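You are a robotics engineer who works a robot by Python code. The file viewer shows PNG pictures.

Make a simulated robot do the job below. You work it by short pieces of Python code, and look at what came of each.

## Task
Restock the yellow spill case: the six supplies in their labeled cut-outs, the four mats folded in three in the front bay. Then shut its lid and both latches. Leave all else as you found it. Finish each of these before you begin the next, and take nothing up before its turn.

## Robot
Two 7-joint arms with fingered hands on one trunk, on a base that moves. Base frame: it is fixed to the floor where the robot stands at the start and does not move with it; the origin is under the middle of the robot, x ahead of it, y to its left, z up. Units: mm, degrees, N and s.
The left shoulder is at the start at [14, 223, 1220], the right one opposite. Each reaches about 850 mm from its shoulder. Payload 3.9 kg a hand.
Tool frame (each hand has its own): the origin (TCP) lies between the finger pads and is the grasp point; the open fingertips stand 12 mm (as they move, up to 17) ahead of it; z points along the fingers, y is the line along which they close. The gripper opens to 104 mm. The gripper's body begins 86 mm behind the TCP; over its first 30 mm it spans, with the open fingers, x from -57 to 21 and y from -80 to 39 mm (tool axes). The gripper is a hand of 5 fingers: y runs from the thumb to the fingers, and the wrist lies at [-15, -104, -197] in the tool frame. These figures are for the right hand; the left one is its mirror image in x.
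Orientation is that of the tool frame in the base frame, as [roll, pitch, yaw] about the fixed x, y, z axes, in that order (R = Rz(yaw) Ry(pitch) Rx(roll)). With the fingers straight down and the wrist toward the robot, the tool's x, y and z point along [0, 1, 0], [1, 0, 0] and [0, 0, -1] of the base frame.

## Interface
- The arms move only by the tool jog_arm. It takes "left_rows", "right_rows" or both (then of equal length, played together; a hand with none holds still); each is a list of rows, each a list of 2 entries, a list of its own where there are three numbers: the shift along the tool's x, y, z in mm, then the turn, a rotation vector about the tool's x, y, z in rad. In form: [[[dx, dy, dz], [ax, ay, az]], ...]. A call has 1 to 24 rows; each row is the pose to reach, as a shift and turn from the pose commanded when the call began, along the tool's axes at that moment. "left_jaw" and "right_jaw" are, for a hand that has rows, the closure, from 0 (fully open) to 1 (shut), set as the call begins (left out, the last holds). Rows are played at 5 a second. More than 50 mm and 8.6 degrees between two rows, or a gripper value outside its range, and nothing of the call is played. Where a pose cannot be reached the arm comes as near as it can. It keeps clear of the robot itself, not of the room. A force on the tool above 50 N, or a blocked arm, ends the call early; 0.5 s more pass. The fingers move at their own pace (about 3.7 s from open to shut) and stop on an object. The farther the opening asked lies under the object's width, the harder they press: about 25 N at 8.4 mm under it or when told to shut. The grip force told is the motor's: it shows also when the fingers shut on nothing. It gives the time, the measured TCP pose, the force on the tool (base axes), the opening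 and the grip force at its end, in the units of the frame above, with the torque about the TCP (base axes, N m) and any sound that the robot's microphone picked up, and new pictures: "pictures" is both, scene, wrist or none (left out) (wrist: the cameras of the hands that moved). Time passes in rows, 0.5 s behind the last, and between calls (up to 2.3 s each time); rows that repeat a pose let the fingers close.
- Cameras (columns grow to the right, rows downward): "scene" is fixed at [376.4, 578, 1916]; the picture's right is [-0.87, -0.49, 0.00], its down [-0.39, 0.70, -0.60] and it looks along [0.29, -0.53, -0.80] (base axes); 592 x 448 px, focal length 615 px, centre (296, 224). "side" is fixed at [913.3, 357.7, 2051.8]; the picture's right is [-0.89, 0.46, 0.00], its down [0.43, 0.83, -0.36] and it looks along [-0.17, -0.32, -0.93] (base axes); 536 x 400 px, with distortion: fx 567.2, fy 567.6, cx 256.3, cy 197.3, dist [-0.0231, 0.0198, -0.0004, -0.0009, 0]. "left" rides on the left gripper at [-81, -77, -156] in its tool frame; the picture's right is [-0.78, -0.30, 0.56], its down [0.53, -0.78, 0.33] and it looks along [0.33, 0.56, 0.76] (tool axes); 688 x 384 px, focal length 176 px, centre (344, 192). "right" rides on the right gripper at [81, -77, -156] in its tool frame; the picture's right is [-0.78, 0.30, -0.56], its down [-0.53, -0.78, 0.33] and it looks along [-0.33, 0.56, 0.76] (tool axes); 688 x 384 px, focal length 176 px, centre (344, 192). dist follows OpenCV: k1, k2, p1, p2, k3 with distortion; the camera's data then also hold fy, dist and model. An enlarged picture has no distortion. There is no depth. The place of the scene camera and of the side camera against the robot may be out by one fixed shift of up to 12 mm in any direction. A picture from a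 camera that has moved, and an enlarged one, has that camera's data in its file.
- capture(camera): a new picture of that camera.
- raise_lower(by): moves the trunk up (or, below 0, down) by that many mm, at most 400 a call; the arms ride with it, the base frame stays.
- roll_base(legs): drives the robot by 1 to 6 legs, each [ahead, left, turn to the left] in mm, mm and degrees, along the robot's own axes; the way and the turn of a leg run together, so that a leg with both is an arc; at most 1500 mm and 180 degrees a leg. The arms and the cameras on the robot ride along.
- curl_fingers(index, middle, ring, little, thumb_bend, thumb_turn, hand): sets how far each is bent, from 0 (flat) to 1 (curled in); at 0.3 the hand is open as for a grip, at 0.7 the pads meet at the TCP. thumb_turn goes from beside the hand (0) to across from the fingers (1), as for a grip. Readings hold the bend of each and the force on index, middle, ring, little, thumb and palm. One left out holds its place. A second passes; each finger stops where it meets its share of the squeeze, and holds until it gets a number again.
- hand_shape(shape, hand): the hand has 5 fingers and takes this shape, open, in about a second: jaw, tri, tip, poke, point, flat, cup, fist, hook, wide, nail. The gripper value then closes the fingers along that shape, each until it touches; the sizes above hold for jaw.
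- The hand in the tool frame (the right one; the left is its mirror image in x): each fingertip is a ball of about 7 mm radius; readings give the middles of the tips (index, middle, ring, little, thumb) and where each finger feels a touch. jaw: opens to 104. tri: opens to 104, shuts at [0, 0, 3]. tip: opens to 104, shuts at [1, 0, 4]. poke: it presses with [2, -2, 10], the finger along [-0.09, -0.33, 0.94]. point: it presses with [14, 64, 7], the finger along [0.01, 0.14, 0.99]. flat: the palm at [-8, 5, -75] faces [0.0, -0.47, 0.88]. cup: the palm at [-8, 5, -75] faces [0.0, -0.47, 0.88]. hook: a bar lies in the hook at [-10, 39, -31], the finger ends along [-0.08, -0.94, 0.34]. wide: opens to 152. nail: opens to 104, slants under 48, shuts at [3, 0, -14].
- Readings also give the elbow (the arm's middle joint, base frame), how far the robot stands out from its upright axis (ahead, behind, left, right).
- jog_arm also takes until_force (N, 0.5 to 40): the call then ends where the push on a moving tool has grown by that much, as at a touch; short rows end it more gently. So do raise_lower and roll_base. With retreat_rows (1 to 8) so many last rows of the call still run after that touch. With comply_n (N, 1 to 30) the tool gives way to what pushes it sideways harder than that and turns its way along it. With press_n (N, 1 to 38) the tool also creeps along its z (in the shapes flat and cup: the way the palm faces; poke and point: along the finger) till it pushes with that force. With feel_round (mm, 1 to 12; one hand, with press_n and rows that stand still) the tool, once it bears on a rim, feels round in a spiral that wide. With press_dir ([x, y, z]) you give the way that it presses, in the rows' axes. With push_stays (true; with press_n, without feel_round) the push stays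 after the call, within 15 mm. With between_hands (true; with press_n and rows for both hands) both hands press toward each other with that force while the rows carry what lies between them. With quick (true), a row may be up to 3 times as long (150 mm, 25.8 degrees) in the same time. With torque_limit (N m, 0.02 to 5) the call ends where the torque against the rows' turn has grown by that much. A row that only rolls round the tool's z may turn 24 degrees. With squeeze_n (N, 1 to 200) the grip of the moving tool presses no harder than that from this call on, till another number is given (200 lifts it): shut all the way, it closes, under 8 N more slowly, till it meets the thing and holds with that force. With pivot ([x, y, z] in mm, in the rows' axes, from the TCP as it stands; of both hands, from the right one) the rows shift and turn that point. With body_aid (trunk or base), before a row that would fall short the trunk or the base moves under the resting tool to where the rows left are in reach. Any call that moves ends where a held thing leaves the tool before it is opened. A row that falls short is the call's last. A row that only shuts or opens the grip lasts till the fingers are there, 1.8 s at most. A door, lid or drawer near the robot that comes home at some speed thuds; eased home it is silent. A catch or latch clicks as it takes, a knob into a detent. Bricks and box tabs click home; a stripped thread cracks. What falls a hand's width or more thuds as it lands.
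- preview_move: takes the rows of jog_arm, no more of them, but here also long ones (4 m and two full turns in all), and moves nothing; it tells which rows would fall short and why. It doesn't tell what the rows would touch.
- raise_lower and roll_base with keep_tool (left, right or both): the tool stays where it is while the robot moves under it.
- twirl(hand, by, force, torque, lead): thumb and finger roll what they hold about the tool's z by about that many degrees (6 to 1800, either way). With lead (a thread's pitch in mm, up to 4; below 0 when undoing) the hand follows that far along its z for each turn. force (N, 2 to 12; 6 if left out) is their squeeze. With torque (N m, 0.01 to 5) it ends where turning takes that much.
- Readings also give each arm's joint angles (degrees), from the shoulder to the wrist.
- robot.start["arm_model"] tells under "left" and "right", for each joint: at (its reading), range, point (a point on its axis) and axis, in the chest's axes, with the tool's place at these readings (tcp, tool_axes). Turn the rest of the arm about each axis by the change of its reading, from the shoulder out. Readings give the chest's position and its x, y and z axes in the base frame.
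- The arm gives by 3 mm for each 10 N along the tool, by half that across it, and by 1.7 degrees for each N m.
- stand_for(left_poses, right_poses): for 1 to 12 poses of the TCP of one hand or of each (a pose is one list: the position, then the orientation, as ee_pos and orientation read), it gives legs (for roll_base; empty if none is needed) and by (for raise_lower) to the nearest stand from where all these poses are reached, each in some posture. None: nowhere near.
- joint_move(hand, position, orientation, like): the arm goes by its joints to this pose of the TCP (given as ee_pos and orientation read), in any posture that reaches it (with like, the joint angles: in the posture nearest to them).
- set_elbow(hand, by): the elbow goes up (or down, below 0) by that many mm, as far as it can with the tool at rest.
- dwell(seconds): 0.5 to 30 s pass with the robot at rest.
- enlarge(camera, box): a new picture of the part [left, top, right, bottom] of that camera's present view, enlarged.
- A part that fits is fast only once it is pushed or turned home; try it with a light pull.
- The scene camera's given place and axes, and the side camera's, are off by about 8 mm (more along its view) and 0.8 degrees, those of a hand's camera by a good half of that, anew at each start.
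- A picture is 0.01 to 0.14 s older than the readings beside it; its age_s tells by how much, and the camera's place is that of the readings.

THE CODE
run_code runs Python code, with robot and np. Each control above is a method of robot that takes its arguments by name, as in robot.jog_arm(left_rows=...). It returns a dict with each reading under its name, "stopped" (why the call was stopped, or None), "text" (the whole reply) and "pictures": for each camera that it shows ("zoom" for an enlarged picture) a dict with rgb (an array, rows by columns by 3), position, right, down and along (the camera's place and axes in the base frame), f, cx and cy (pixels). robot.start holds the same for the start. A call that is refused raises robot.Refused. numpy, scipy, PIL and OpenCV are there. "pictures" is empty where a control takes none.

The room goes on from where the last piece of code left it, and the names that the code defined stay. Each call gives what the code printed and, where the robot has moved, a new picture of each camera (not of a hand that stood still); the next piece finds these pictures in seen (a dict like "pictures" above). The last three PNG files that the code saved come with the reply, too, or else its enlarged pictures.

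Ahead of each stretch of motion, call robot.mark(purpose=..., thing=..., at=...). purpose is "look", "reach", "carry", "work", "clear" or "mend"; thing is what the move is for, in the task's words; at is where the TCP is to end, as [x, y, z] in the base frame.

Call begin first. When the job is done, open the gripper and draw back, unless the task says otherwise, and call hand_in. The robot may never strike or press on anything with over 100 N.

Request:
begin()

```text
The code runs in /workdir/runs/start0.
time: 0.0
left_ee_pos: [497.8, 239.4, 1041.3]
left_orientation: [180.0, 0.0, 90.0]
left_contact_force: [0.0, 0.0, 0.0]
left_wrist_torque: [0.0, 0.0, 0.0]
left_width: 103.7
left_grip_force: 0.1
left_shape: jaw
left_bend: [0.3, 0.3, 0.3, 0.3, 0.3, 0.97]
left_finger forces: [0.1, 0.0, 0.1, 0.1, 0.0, 0.1]
left_fingertips: [[-6.0, 57.5, 2.8], [11.2, 58.9, 3.9], [28.2, 60.1, 0.8], [43.7, 57.1, -19.4], [-0.4, -58.9, 1.8]]
left_joint angles: [61.0, 50.7, -47.9, 113.3, 50.2, -89.4, 47.6]
left_elbow: [211.0, 467.0, 1123.0]
right_ee_pos: [447.4, -231.6, 1047.7]
right_orientation: [180.0, 0.0, 90.0]
right_contact_force: [0.0, 0.0, 0.0]
right_wrist_torque: [0.0, 0.0, 0.0]
right_width: 103.7
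right_grip_force: 0.0
right_shape: jaw
right_bend: [0.3, 0.3, 0.3, 0.3, 0.3, 0.97]
right_finger forces: [0.0, 0.0, 0.0, 0.0, 0.0, 0.0]
right_fingertips: [[6.4, 57.6, 3.0], [-11.0, 58.9, 4.3], [-28.0, 58.4, -1.0], [-42.1, 56.7, -19.2], [-0.1, -59.1, 1.8]]
right_joint angles: [63.1, 56.6, -51.5, 124.4, -126.4, 90.8, -124.2]
right_elbow: [191.0, -488.0, 1142.0]
trunk travel left (down, up): [-334.0, 57.0]
robot x, y, heading: [1.1, 0.3, 0.2]
stands out: [570.0, 340.0, 550.0, 560.0]
chest position: [-24.9, -0.1, 1220.2]
chest axes: [[0.9999, 0.0, -0.0141], [0.0, 1.0, 0.0], [0.0141, 0.0, 0.9999]]
at 0 s; pictures: scene, right, left, side
```

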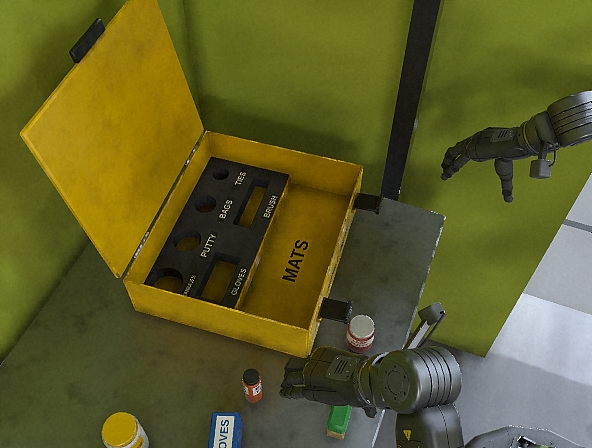

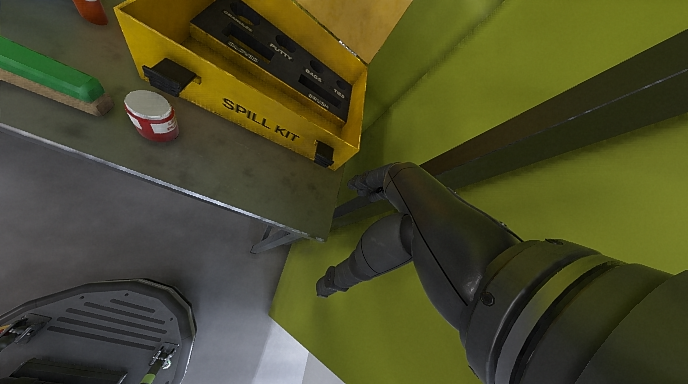

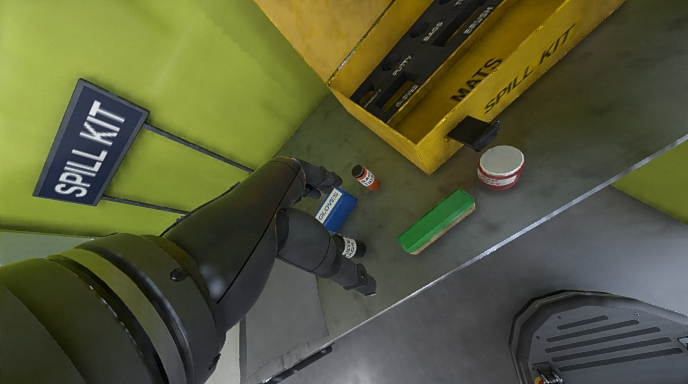

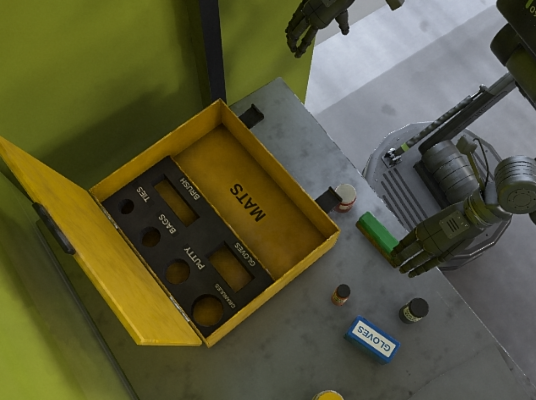

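```python
s=robot.start
print(s.keys())
for k,v in s['pictures'].items():
    print(k,{a:(b if a!='rgb' else b.shape) for a,b in v.items()})
print(s['arm_model'])
print(s['text'])
import os; print(os.getcwd(), os.listdir('.'))
```

```text
dict_keys(['stopped', 'text', 'time', 'left_ee_pos', 'left_orientation', 'left_contact_force', 'left_wrist_torque', 'left_width', 'left_grip_force', 'left_shape', 'left_bend', 'left_finger forces', 'left_fingertips', 'left_joint angles', 'left_elbow', 'right_ee_pos', 'right_orientation', 'right_contact_force', 'right_wrist_torque', 'right_width', 'right_grip_force', 'right_shape', 'right_bend', 'right_finger forces', 'right_fingertips', 'right_joint angles', 'right_elbow', 'trunk travel left (down, up)', 'robot x, y, heading', 'stands out', 'chest position', 'chest axes', 'pictures', 'arm_model'])
scene {'position': array([ 376.4,  578. , 1916. ]), 'right': array([-0.8736, -0.4867,  0.    ]), 'down': array([-0.3876,  0.6957, -0.6048]), 'along': array([ 0.2944, -0.5283, -0.7964]), 'f': 615.4, 'cx': 296.0, 'cy': 224.0, 'age_s': 0.081, 'rgb': (448, 592, 3)}
right {'position': array([ 369.8, -151.3, 1203.7]), 'right': array([ 0.2971, -0.7758,  0.5566]), 'down': array([-0.7766, -0.5355, -0.3319]), 'along': array([ 0.5556, -0.3337, -0.7616]), 'f': 176.5, 'cx': 344.0, 'cy': 192.0, 'age_s': 0.096, 'rgb': (384, 688, 3)}
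left {'position': array([ 420.2,  157.9, 1197.7]), 'right': array([-0.2954, -0.7766, -0.5564]), 'down': array([-0.7776,  0.5337, -0.3323]), 'along': array([ 0.555 ,  0.3345, -0.7617]), 'f': 176.5, 'cx': 344.0, 'cy': 192.0, 'age_s': 0.081, 'rgb': (384, 688, 3)}
side {'position': array([ 913.3,  357.7, 2051.8]), 'right': array([-0.8863,  0.4631,  0.    ]), 'down': array([ 0.4317,  0.8262, -0.362 ]), 'along': array([-0.1676, -0.3208, -0.9322]), 'f': 567.2, 'cx': 256.3, 'cy': 197.3, 'fy': 567.6, 'dist': array([-0.0231,  0.0198, -0.0004, -0.0009,  0.    ]), 'model': 'radial', 'age_s': 0.103, 'rgb': (400, 536, 3)}
{'left': {'at': [60.96, 50.67, -47.91, 113.33, 50.24, -89.37, 47.59], 'range': [[-66.0, 170.0], [-23.0, 147.0], [-147.0, 147.0], [2.0, 144.0], [-164.0, 164.0], [-115.0, 115.0], [-172.0, 172.0]], 'point': [[38.7, 153.6, 0.6], [38.7, 223.1, 0.6], [93.2, 299.1, -29.6], [236.9, 467.1, -93.8], [305.8, 406.2, -57.9], [416.8, 254.4, 25.4], [450.6, 254.4, -18.1]], 'axis': [[0.0, -1.0, 0.0], [0.4845, 0.0, 0.8748], [-0.5544, -0.7735, 0.3071], [0.0941, -0.4249, -0.9004], [-0.5397, 0.7382, -0.4047], [-0.5829, -0.6746, -0.4529], [-0.6133, -0.0004, 0.7899]], 'slides': [False, False, False, False, False, False, False], 'tcp': [524.1, 239.4, -170.4], 'tool_axes': [[-0.0005, 1.0, 0.0001], [0.9999, 0.0005, 0.0144], [0.0144, 0.0001, -0.9999]]}, 'right': {'at': [63.12, 56.59, -51.47, 124.41, -126.37, 90.8, -124.18], 'range': [[-66.0, 170.0], [-23.0, 147.0], [-147.0, 147.0], [2.0, 144.0], [-164.0, 164.0], [-115.0, 115.0], [-172.0, 172.0]], 'point': [[38.7, -153.5, 0.6], [38.7, -223.0, 0.6], [87.0, -305.0, -23.8], [217.0, -487.8, -75.5], [277.0, -416.7, -42.2], [366.4, -246.6, 31.0], [400.1, -246.6, -12.5]], 'axis': [[0.0, -1.0, 0.0], [-0.4511, 0.0, -0.8925], [0.4915, -0.8347, -0.2484], [-0.1112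, -0.343, 0.9327], [0.4349, 0.8271, 0.356], [-0.6536, 0.5619, -0.507], [0.6132, 0.0007, -0.7899]], 'slides': [False, False, False, False, False, False, False], 'tcp': [473.7, -231.5, -164.7], 'tool_axes': [[-0.0003, 1.0, 0.0006], [0.9999, 0.0002, 0.0144], [0.0144, 0.0006, -0.9999]]}}
time: 0.0
left_ee_pos: [497.8, 239.4, 1041.3]
left_orientation: [180.0, 0.0, 90.0]
left_contact_force: [0.0, 0.0, 0.0]
left_wrist_torque: [0.0, 0.0, 0.0]
left_width: 103.7
left_grip_force: 0.1
left_shape: jaw
left_bend: [0.3, 0.3, 0.3, 0.3, 0.3, 0.97]
left_finger forces: [0.1, 0.0, 0.1, 0.1, 0.0, 0.1]
left_fingertips: [[-6.0, 57.5, 2.8], [11.2, 58.9, 3.9], [28.2, 60.1, 0.8], [43.7, 57.1, -19.4], [-0.4, -58.9, 1.8]]
left_joint angles: [61.0, 50.7, -47.9, 113.3, 50.2, -89.4, 47.6]
left_elbow: [211.0, 467.0, 1123.0]
right_ee_pos: [447.4, -231.6, 1047.7]
right_orientation: [180.0, 0.0, 90.0]
right_contact_force: [0.0, 0.0, 0.0]
right_wrist_torque: [0.0, 0.0, 0.0]
right_width: 103.7
right_grip_force: 0.0
right_shape: jaw
right_bend: [0.3, 0.3, 0.3, 0.3, 0.3, 0.97]
right_finger forces: [0.0, 0.0, 0.0, 0.0, 0.0, 0.0]
right_fingertips: [[6.4, 57.6, 3.0], [-11.0, 58.9, 4.3], [-28.0, 58.4, -1.0], [-42.1, 56.7, -19.2], [-0.1, -59.1, 1.8]]
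right_joint angles: [63.1, 56.6, -51.5, 124.4, -126.4, 90.8, -124.2]
right_elbow: [191.0, -488.0, 1142.0]
trunk travel left (down, up): [-334.0, 57.0]
robot x, y, heading: [1.1, 0.3, 0.2]
stands out: [570.0, 340.0, 550.0, 560.0]
chest position: [-24.9, -0.1, 1220.2]
chest axes: [[0.9999, 0.0, -0.0141], [0.0, 1.0, 0.0], [0.0141, 0.0, 0.9999]]
/workdir/runs/start0 ['now.json', '.link', '.new', '.mark', '.shown', 'printed.txt', 'pics']
at 0 s; pictures: none, as the robot has not moved
```

```python
from PIL import Image
import cv2
Z={}
def zoom(cam,box,name):
    r=robot.enlarge(camera=cam,box=box)
    p=r['pictures']['zoom']
    Z[name]=p
    Image.fromarray(p['rgb']).save(name+'.png')
    print(name,p['rgb'].shape,{a:b for a,b in p.items() if a!='rgb'})
    return p
zoom('scene',[110,110,400,370],'sc1')
zoom('side',[70,80,360,360],'sd1')
zoom('side',[290,170,480,400],'sd2')
```

```text
sc1 (448, 592, 3) {'position': array([ 376.4,  578. , 1916. ]), 'right': array([-0.8736, -0.4867,  0.    ]), 'down': array([-0.3876,  0.6957, -0.6048]), 'along': array([ 0.2944, -0.5283, -0.7964]), 'f': 1060.4, 'cx': 366.6, 'cy': 196.4, 'age_s': 0.081}
sd1 (396, 536, 3) {'position': array([ 913.3,  357.7, 2051.8]), 'right': array([-0.8863,  0.4631,  0.    ]), 'down': array([ 0.4317,  0.8262, -0.362 ]), 'along': array([-0.1676, -0.3208, -0.9322]), 'f': 799.8, 'cx': 326.2, 'cy': 165.5, 'age_s': 0.103}
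sd2 (396, 536, 3) {'position': array([ 913.3,  357.7, 2051.8]), 'right': array([-0.8863,  0.4631,  0.    ]), 'down': array([ 0.4317,  0.8262, -0.362 ]), 'along': array([-0.1676, -0.3208, -0.9322]), 'f': 970.5, 'cx': 48.5, 'cy': 46.7, 'age_s': 0.103}
at 0 s; pictures: sc1.png, sd1.png, sd2.png
```

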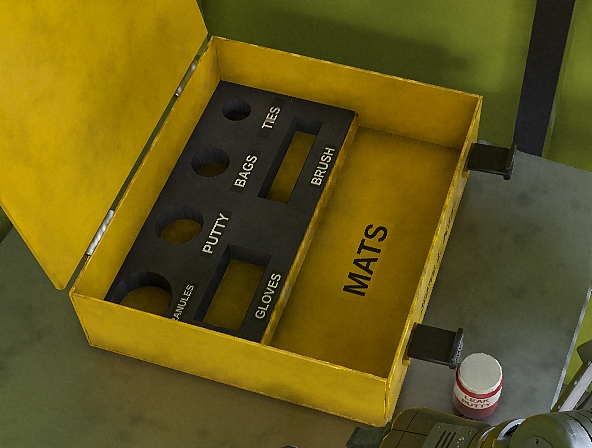

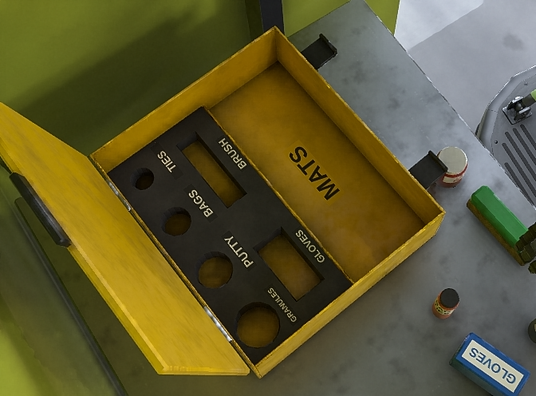

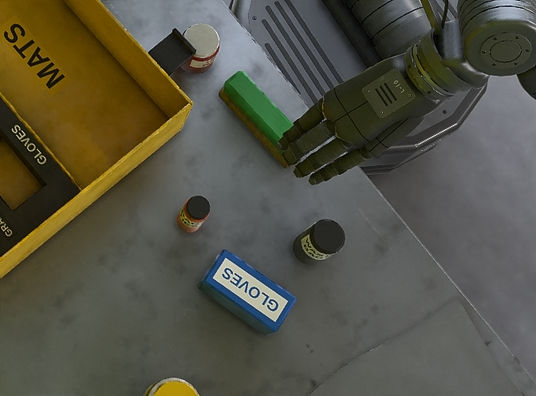

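```python
zoom('left',[200,150,440,384],'l1')
zoom('left',[310,0,640,260],'l2')
zoom('right',[60,0,400,260],'r1')
```

```text
l1 (384, 688, 3) {'position': array([ 420.2,  157.9, 1197.7]), 'right': array([-0.2954, -0.7766, -0.5564]), 'down': array([-0.7776,  0.5337, -0.3323]), 'along': array([ 0.555 ,  0.3345, -0.7617]), 'f': 289.6, 'cx': 383.4, 'cy': 68.9, 'age_s': 0.081}
l2 (384, 688, 3) {'position': array([ 420.2,  157.9, 1197.7]), 'right': array([-0.2954, -0.7766, -0.5564]), 'down': array([-0.7776,  0.5337, -0.3323]), 'along': array([ 0.555 ,  0.3345, -0.7617]), 'f': 260.7, 'cx': 179.9, 'cy': 283.6, 'age_s': 0.081}
r1 (384, 688, 3) {'position': array([ 369.8, -151.3, 1203.7]), 'right': array([ 0.2971, -0.7758,  0.5566]), 'down': array([-0.7766, -0.5355, -0.3319]), 'along': array([ 0.5556, -0.3337, -0.7616]), 'f': 260.7, 'cx': 508.1, 'cy': 283.6, 'age_s': 0.096}
at 0 s; pictures: l1.png, l2.png, r1.png
```

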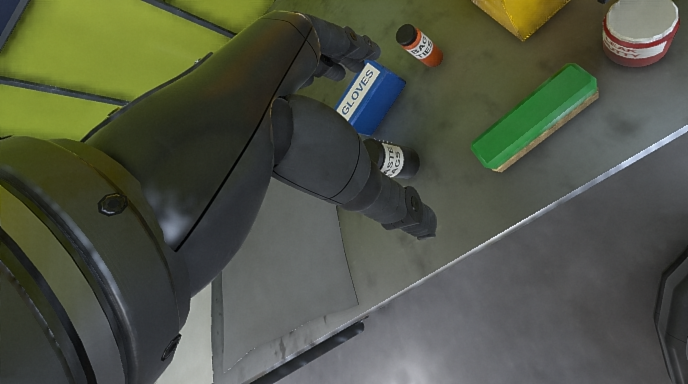

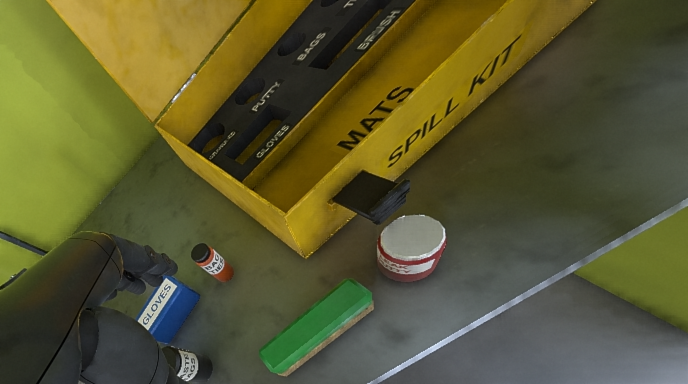

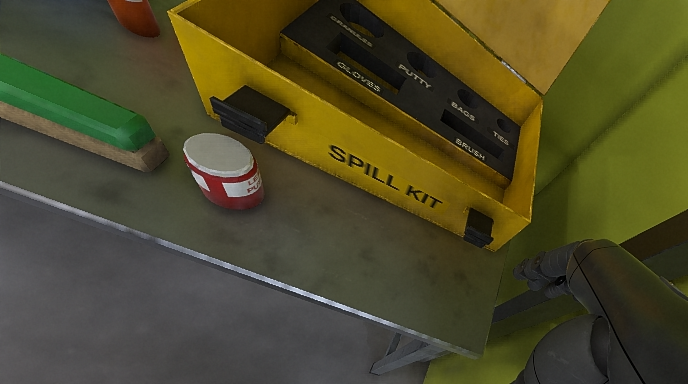

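```python
zoom('scene',[130,140,310,330],'sc2')
zoom('side',[85,140,275,350],'sd3')
zoom('scene',[80,290,400,448],'sc3')
```

```text
sc2 (448, 592, 3) {'position': array([ 376.4,  578. , 1916. ]), 'right': array([-0.8736, -0.4867,  0.    ]), 'down': array([-0.3876,  0.6957, -0.6048]), 'along': array([ 0.2944, -0.5283, -0.7964]), 'f': 1451.1, 'cx': 475.2, 'cy': 198.1, 'age_s': 0.081}
sd3 (396, 536, 3) {'position': array([ 913.3,  357.7, 2051.8]), 'right': array([-0.8863,  0.4631,  0.    ]), 'down': array([ 0.4317,  0.8262, -0.362 ]), 'along': array([-0.1676, -0.3208, -0.9322]), 'f': 1066.7, 'cx': 411.7, 'cy': 107.7, 'age_s': 0.103}
sc3 (448, 592, 3) {'position': array([ 376.4,  578. , 1916. ]), 'right': array([-0.8736, -0.4867,  0.    ]), 'down': array([-0.3876,  0.6957, -0.6048]), 'along': array([ 0.2944, -0.5283, -0.7964]), 'f': 1138.6, 'cx': 399.6, 'cy': 33.6, 'age_s': 0.081}
at 0 s; pictures: sc2.png, sd3.png, sc3.png
```

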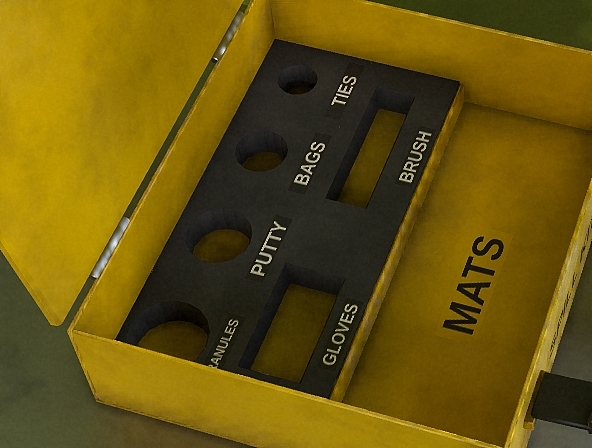

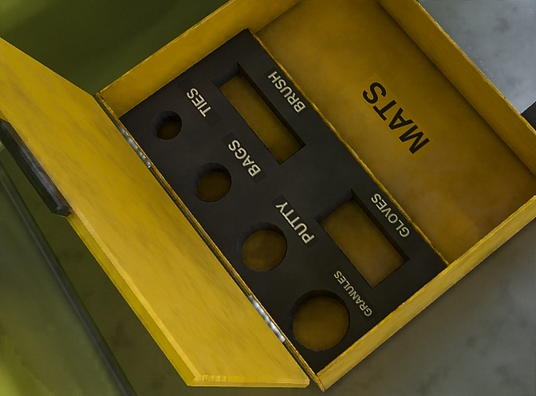

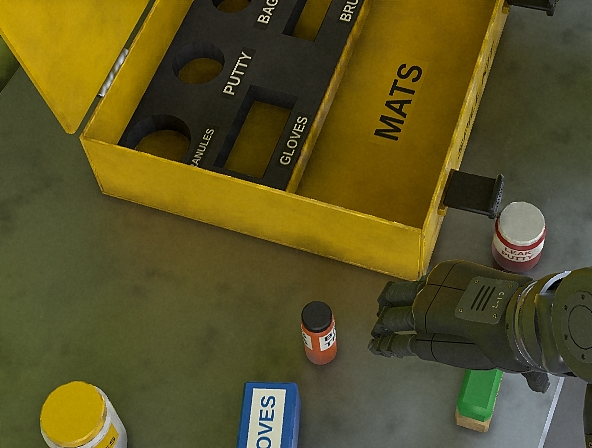

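```python
from scipy.spatial.transform import Rotation as Rot
np.set_printoptions(precision=1,suppress=True,linewidth=160)
def ray(p,uv):
    u,v=uv
    if 'dist' in p and p.get('dist') is not None:
        K=np.array([[p['f'],0,p['cx']],[0,p.get('fy',p['f']),p['cy']],[0,0,1]])
        x,y=cv2.undistortPoints(np.array([[[u,v]]],float),K,np.array(p['dist'],float))[0,0]
    else:
        x=(u-p['cx'])/p['f']; y=(v-p['cy'])/p['f']
    d=np.array(p['along'])+x*np.array(p['right'])+y*np.array(p['down'])
    return np.array(p['position'],float), d/np.linalg.norm(d)
def proj(p,X):
    d=np.array(X,float)-p['position']
    z=d@p['along']; x=d@p['right']/z; y=d@p['down']/z
    if 'dist' in p:
        k1,k2,p1,p2,k3=p['dist']; r2=x*x+y*y; rad=1+k1*r2+k2*r2*r2+k3*r2**3
        x,y=x*rad+2*p1*x*y+p2*(r2+2*x*x), y*rad+p1*(r2+2*y*y)+2*p2*x*y
    return np.array([p['cx']+p['f']*x,p['cy']+p.get('fy',p['f'])*y]).T
def tri(*obs):
    A=np.zeros((3,3));b=np.zeros(3);rs=[]
    for p,uv in obs:
        o,d=ray(p,uv);M=np.eye(3)-np.outer(d,d);A+=M;b+=M@o;rs.append((o,M))
    X=np.linalg.solve(A,b)
    return X,np.array([np.linalg.norm(M@(X-o)) for o,M in rs])
def onz(p,uv,z):
    o,d=ray(p,uv);return o+d*(z-o[2])/d[2]
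P0=dict(robot.start['pictures'])
print('front-left rim',tri((Z['sc1'],(387,379)),(Z['sd1'],(445,212)),(Z['l2'],(286,212)),(Z['r1'],(168,12))))
print('front-right rim',tri((Z['sc1'],(482,96)),(Z['sd1'],(276,27)),(Z['r1'],(530,220))))
print('back-left rim',tri((Z['sc1'],(71,293)),(Z['sd1'],(260,378)),(Z['l2'],(156,126))))
print('back-right rim',tri((Z['sc1'],(212,37)),(Z['sd1'],(90,156)),(Z['r1'],(543,97))))
print('front-left bottom',tri((Z['sc3'],(418,281)),(Z['l2'],(306,258))))
print('putty top',tri((Z['sc3'],(521,220)),(Z['sd2'],(202,42)),(Z['l2'],(412,236)),(Z['r1'],(217,151))))
print('ties top',tri((Z['sc3'],(317,315)),(Z['sd2'],(198,207)),(Z['l2'],(200,252))))
print('lid FL',tri((P0['scene'],(21,134)),(Z['sd1'],(163,375))))
print('gran top',onz(Z['sc3'],(73,413),850))
print('bags top',tri((Z['sd2'],(327,236)),(Z['l1'],(372,152))))
print('foam FR',tri((Z['sc2'],(460,82)),(Z['sd3'],(248,29))))
print('foam TIES',tri((Z['sc2'],(297,80)),(Z['sd3'],(167,125))))
print('foam BAGS',tri((Z['sc2'],(261,152)),(Z['sd3'],(212,182))))
print('foam PUTTY',tri((Z['sc2'],(219,236)),(Z['sd3'],(262,246))))
```

```text
front-left rim (array([597.3, 125.3, 948.2]), array([6.7, 3.8, 3.9, 7.7]))
front-right rim (array([ 679.5, -261.7,  953.8]), array([4.1, 3.2, 5.1]))
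back-left rim (array([940.2, 203.9, 948.4]), array([6.4, 6.3, 5.5]))
back-right rim (array([1022.2, -186.7,  955.3]), array([6.8, 8.1, 7.6]))
front-left bottom (array([608.6, 121.4, 814.2]), array([0.8, 0.8]))
putty top (array([528.8,  47.7, 900.4]), array([4.2, 1.7, 2.7, 4.8]))
ties top (array([650. , 234.2, 918.4]), array([5.8, 6.1, 0.8]))
lid FL (array([1006.5,  220.4, 1312.9]), array([6.2, 6.2]))
gran top [820.6 410.4 850. ]
bags top (array([533.1, 327.8, 923.5]), array([0.3, 0.3]))
foam FR (array([ 833.7, -218.7,  891.8]), array([3.6, 3.6]))
foam TIES (array([ 968.4, -147.5,  892.9]), array([5.9, 5.9]))
foam BAGS (array([950.3, -60.9, 889.4]), array([6.5, 6.5]))
foam PUTTY (array([931.3,  32.3, 884.8]), array([7., 7.]))
at 0 s; pictures: none, as the robot has not moved
```

```python
from PIL import ImageDraw
SIZE={'scene':(592,448),'side':(536,400),'left':(688,384),'right':(688,384)}
def hires(cam,box=None,scale=3.0):
    W,H=SIZE[cam]
    if box is None: box=[0,0,W,H]
    base=robot.capture(camera=cam)['pictures'][cam]
    f=base['f']*scale; cx=(base['cx']-box[0])*scale; cy=(base['cy']-box[1])*scale
    w=int(round((box[2]-box[0])*scale));h=int(round((box[3]-box[1])*scale))
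    out=np.zeros((h,w,3),np.uint8); got=np.zeros((h,w),bool)
    tw,th=W/scale,H/scale
    nx=max(1,int(np.ceil((box[2]-box[0]-0.1*tw)/(tw*0.88))));ny=max(1,int(np.ceil((box[3]-box[1]-0.1*th)/(th*0.88))))
    xs=np.linspace(box[0],box[2]-tw,nx) if nx>1 else [(box[0]+box[2]-tw)/2]
    ys=np.linspace(box[1],box[3]-th,ny) if ny>1 else [(box[1]+box[3]-th)/2]
    for y in ys:
        for x in xs:
            x=min(max(x,0),W-tw);y=min(max(y,0),H-th)
            p=robot.enlarge(camera=cam,box=[int(x),int(y),int(min(W,x+tw)),int(min(H,y+th))])['pictures']['zoom']
            k=f/p['f']
            # pixel centre convention: continuous coords, pixel i covers [i,i+1]
            M=np.array([[k,0,cx-k*p['cx']+0.5*k-0.5],[0,k,cy-k*p['cy']+0.5*k-0.5]])
            im=cv2.warpAffine(p['rgb'],M,(w,h),flags=cv2.INTER_CUBIC,borderMode=cv2.BORDER_REPLICATE)
            m=cv2.warpAffine(np.ones(p['rgb'].shape[:2],np.uint8),M,(w,h),flags=cv2.INTER_NEAREST)>0
            m&=~got
            out[m]=im[m];got|=m
    return dict(rgb=out,position=np.array(p['position']),right=np.array(p['right']),down=np.array(p['down']),along=np.array(p['along']),f=f,cx=cx,cy=cy,cam=cam)
def show(p,name,box=None,k=1.0,gamma=1.0,grid=50,pts=None,lines=None):
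    im=p['rgb']
    if box is None: box=[0,0,im.shape[1],im.shape[0]]
    box=[int(max(0,box[0])),int(max(0,box[1])),int(min(im.shape[1],box[2])),int(min(im.shape[0],box[3]))]
    c=im[box[1]:box[3],box[0]:box[2]]
    if gamma!=1: c=(255*(c/255.)**gamma).astype(np.uint8)
    c=cv2.resize(c,None,fx=k,fy=k,interpolation=cv2.INTER_CUBIC)
    I=Image.fromarray(c);d=ImageDraw.Draw(I)
    if grid:
        for x in range((box[0]//grid+1)*grid,box[2],grid):
            X=(x-box[0])*k;d.line([X,0,X,8],fill=(255,255,255));d.text((X+2,8),str(x),fill=(255,255,255))
        for y in range((box[1]//grid+1)*grid,box[3],grid):
            Y=(y-box[1])*k;d.line([0,Y,8,Y],fill=(255,255,255));d.text((10,Y-5),str(y),fill=(255,255,255))
    if pts is not None:
        for q in pts:
            X=(q[0]-box[0])*k;Y=(q[1]-box[1])*k
            d.line([X-4,Y,X+4,Y],fill=(255,0,255));d.line([X,Y-4,X,Y+4],fill=(255,0,255))
    if lines is not None:
        for L in lines:
            d.line([((q[0]-box[0])*k,(q[1]-box[1])*k) for q in L],fill=(0,255,255))
    if name: I.save(name+'.png')
    return I
import time
t=time.time()
H0={c:hires(c,None,3.0) for c in SIZE}
print(time.time()-t)
show(H0['scene'],'a',[0,0,1400,1344],gamma=0.7)
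show(H0['side'],'b',gamma=0.7)
show(H0['left'],'c',[500,0,2064,1152],gamma=0.7)
```

```text
26.051231861114502
at 0 s; pictures: a.png, b.png, c.png
```

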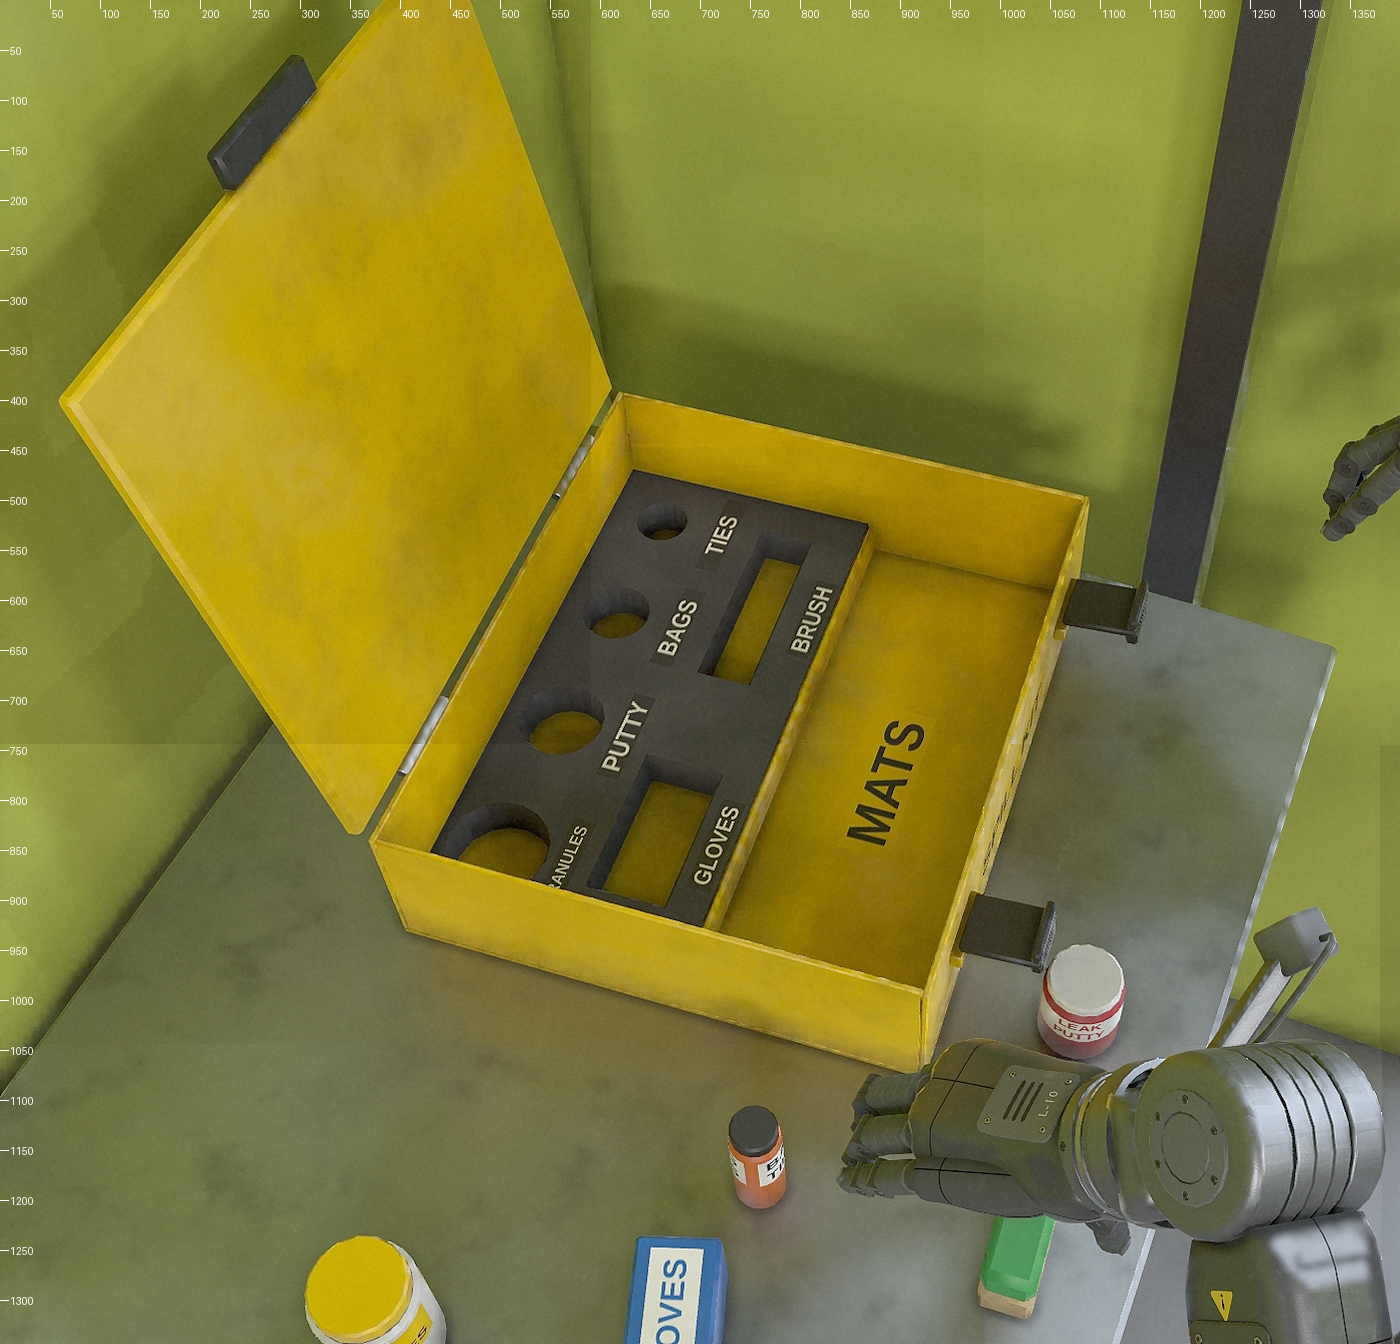

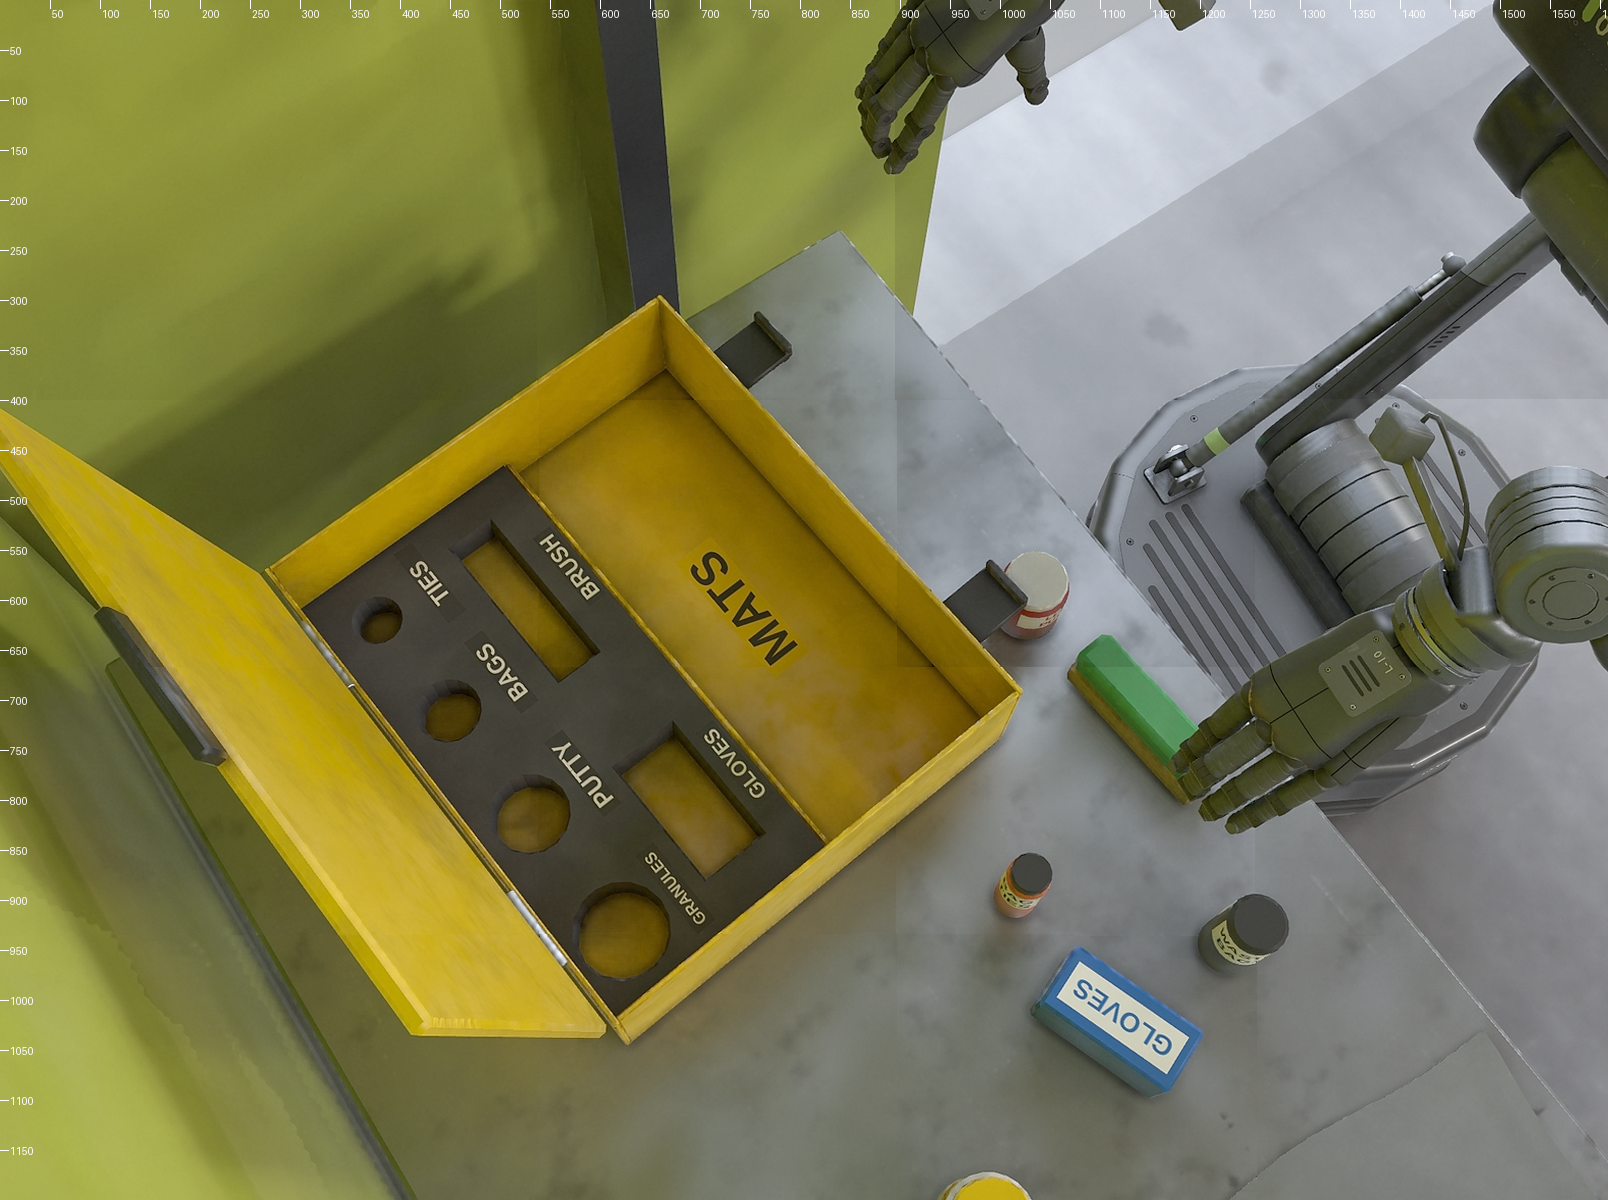

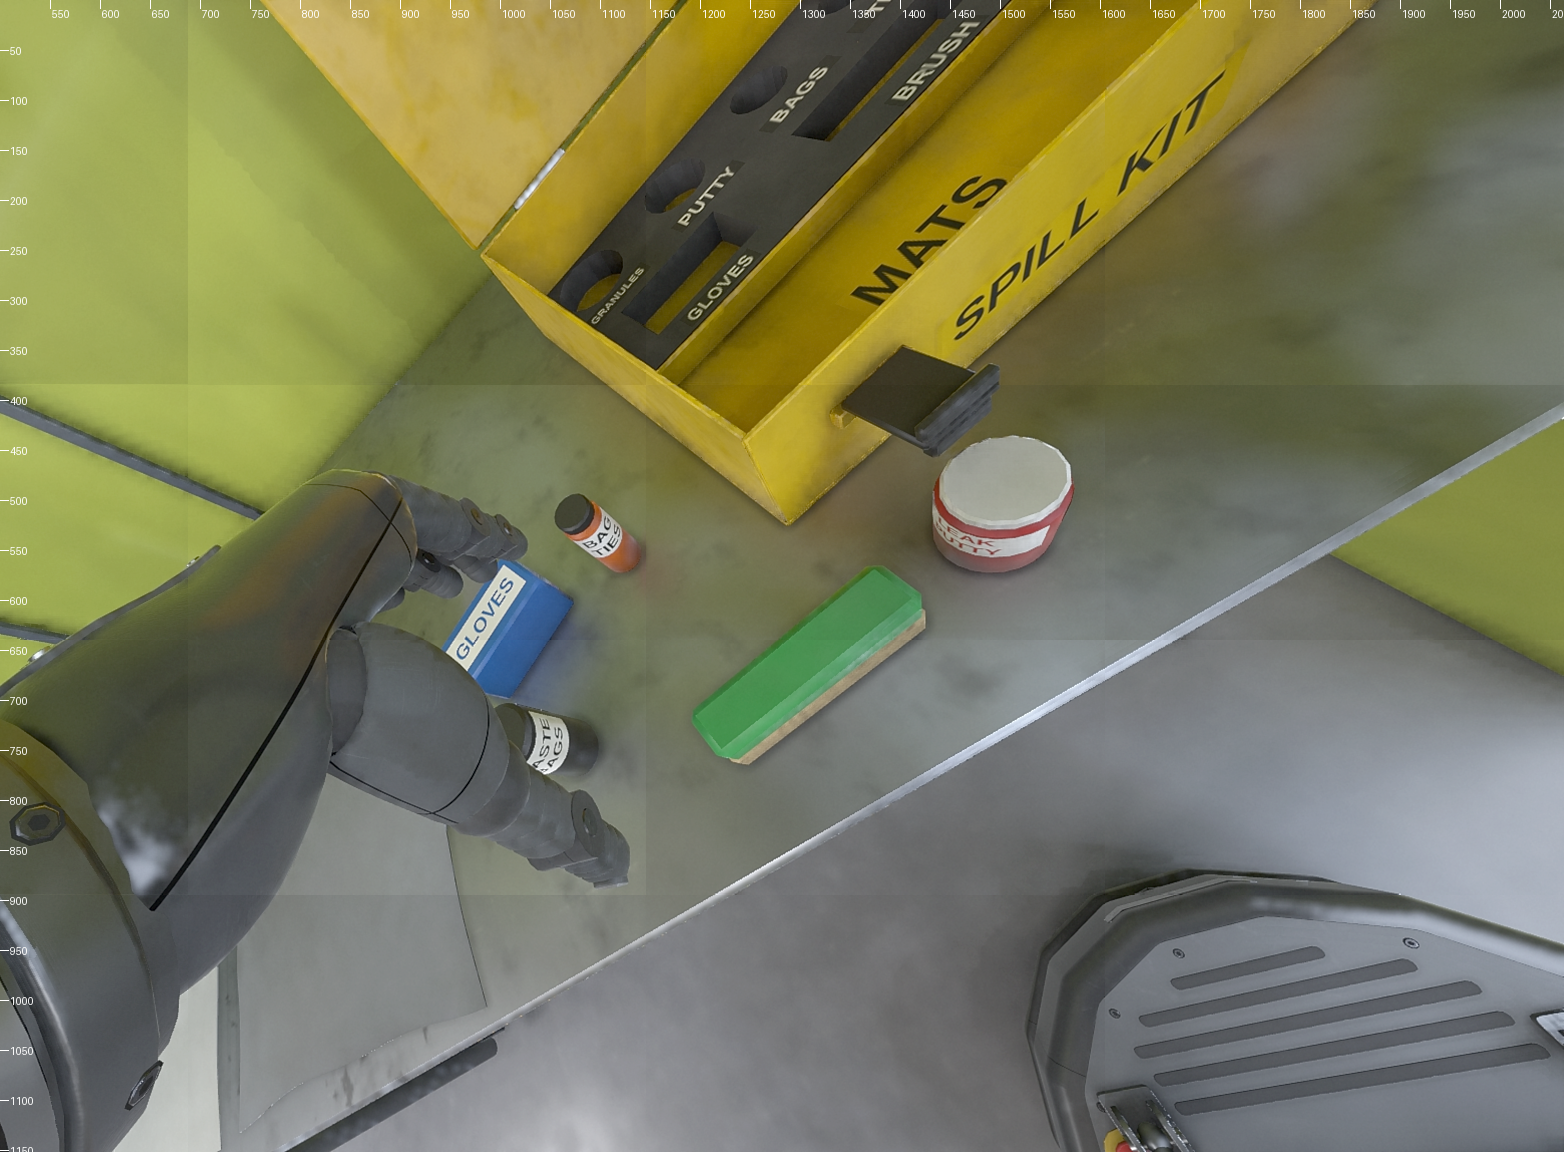

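```python
show(H0['right'],'a',[0,0,1500,1152],gamma=0.7)
show(H0['left'],'b',[0,0,1100,1152],gamma=0.7)
show(H0['scene'],'c',[1000,0,1776,1344],gamma=0.7)
```

```text
at 0 s; pictures: a.png, b.png, c.png
```

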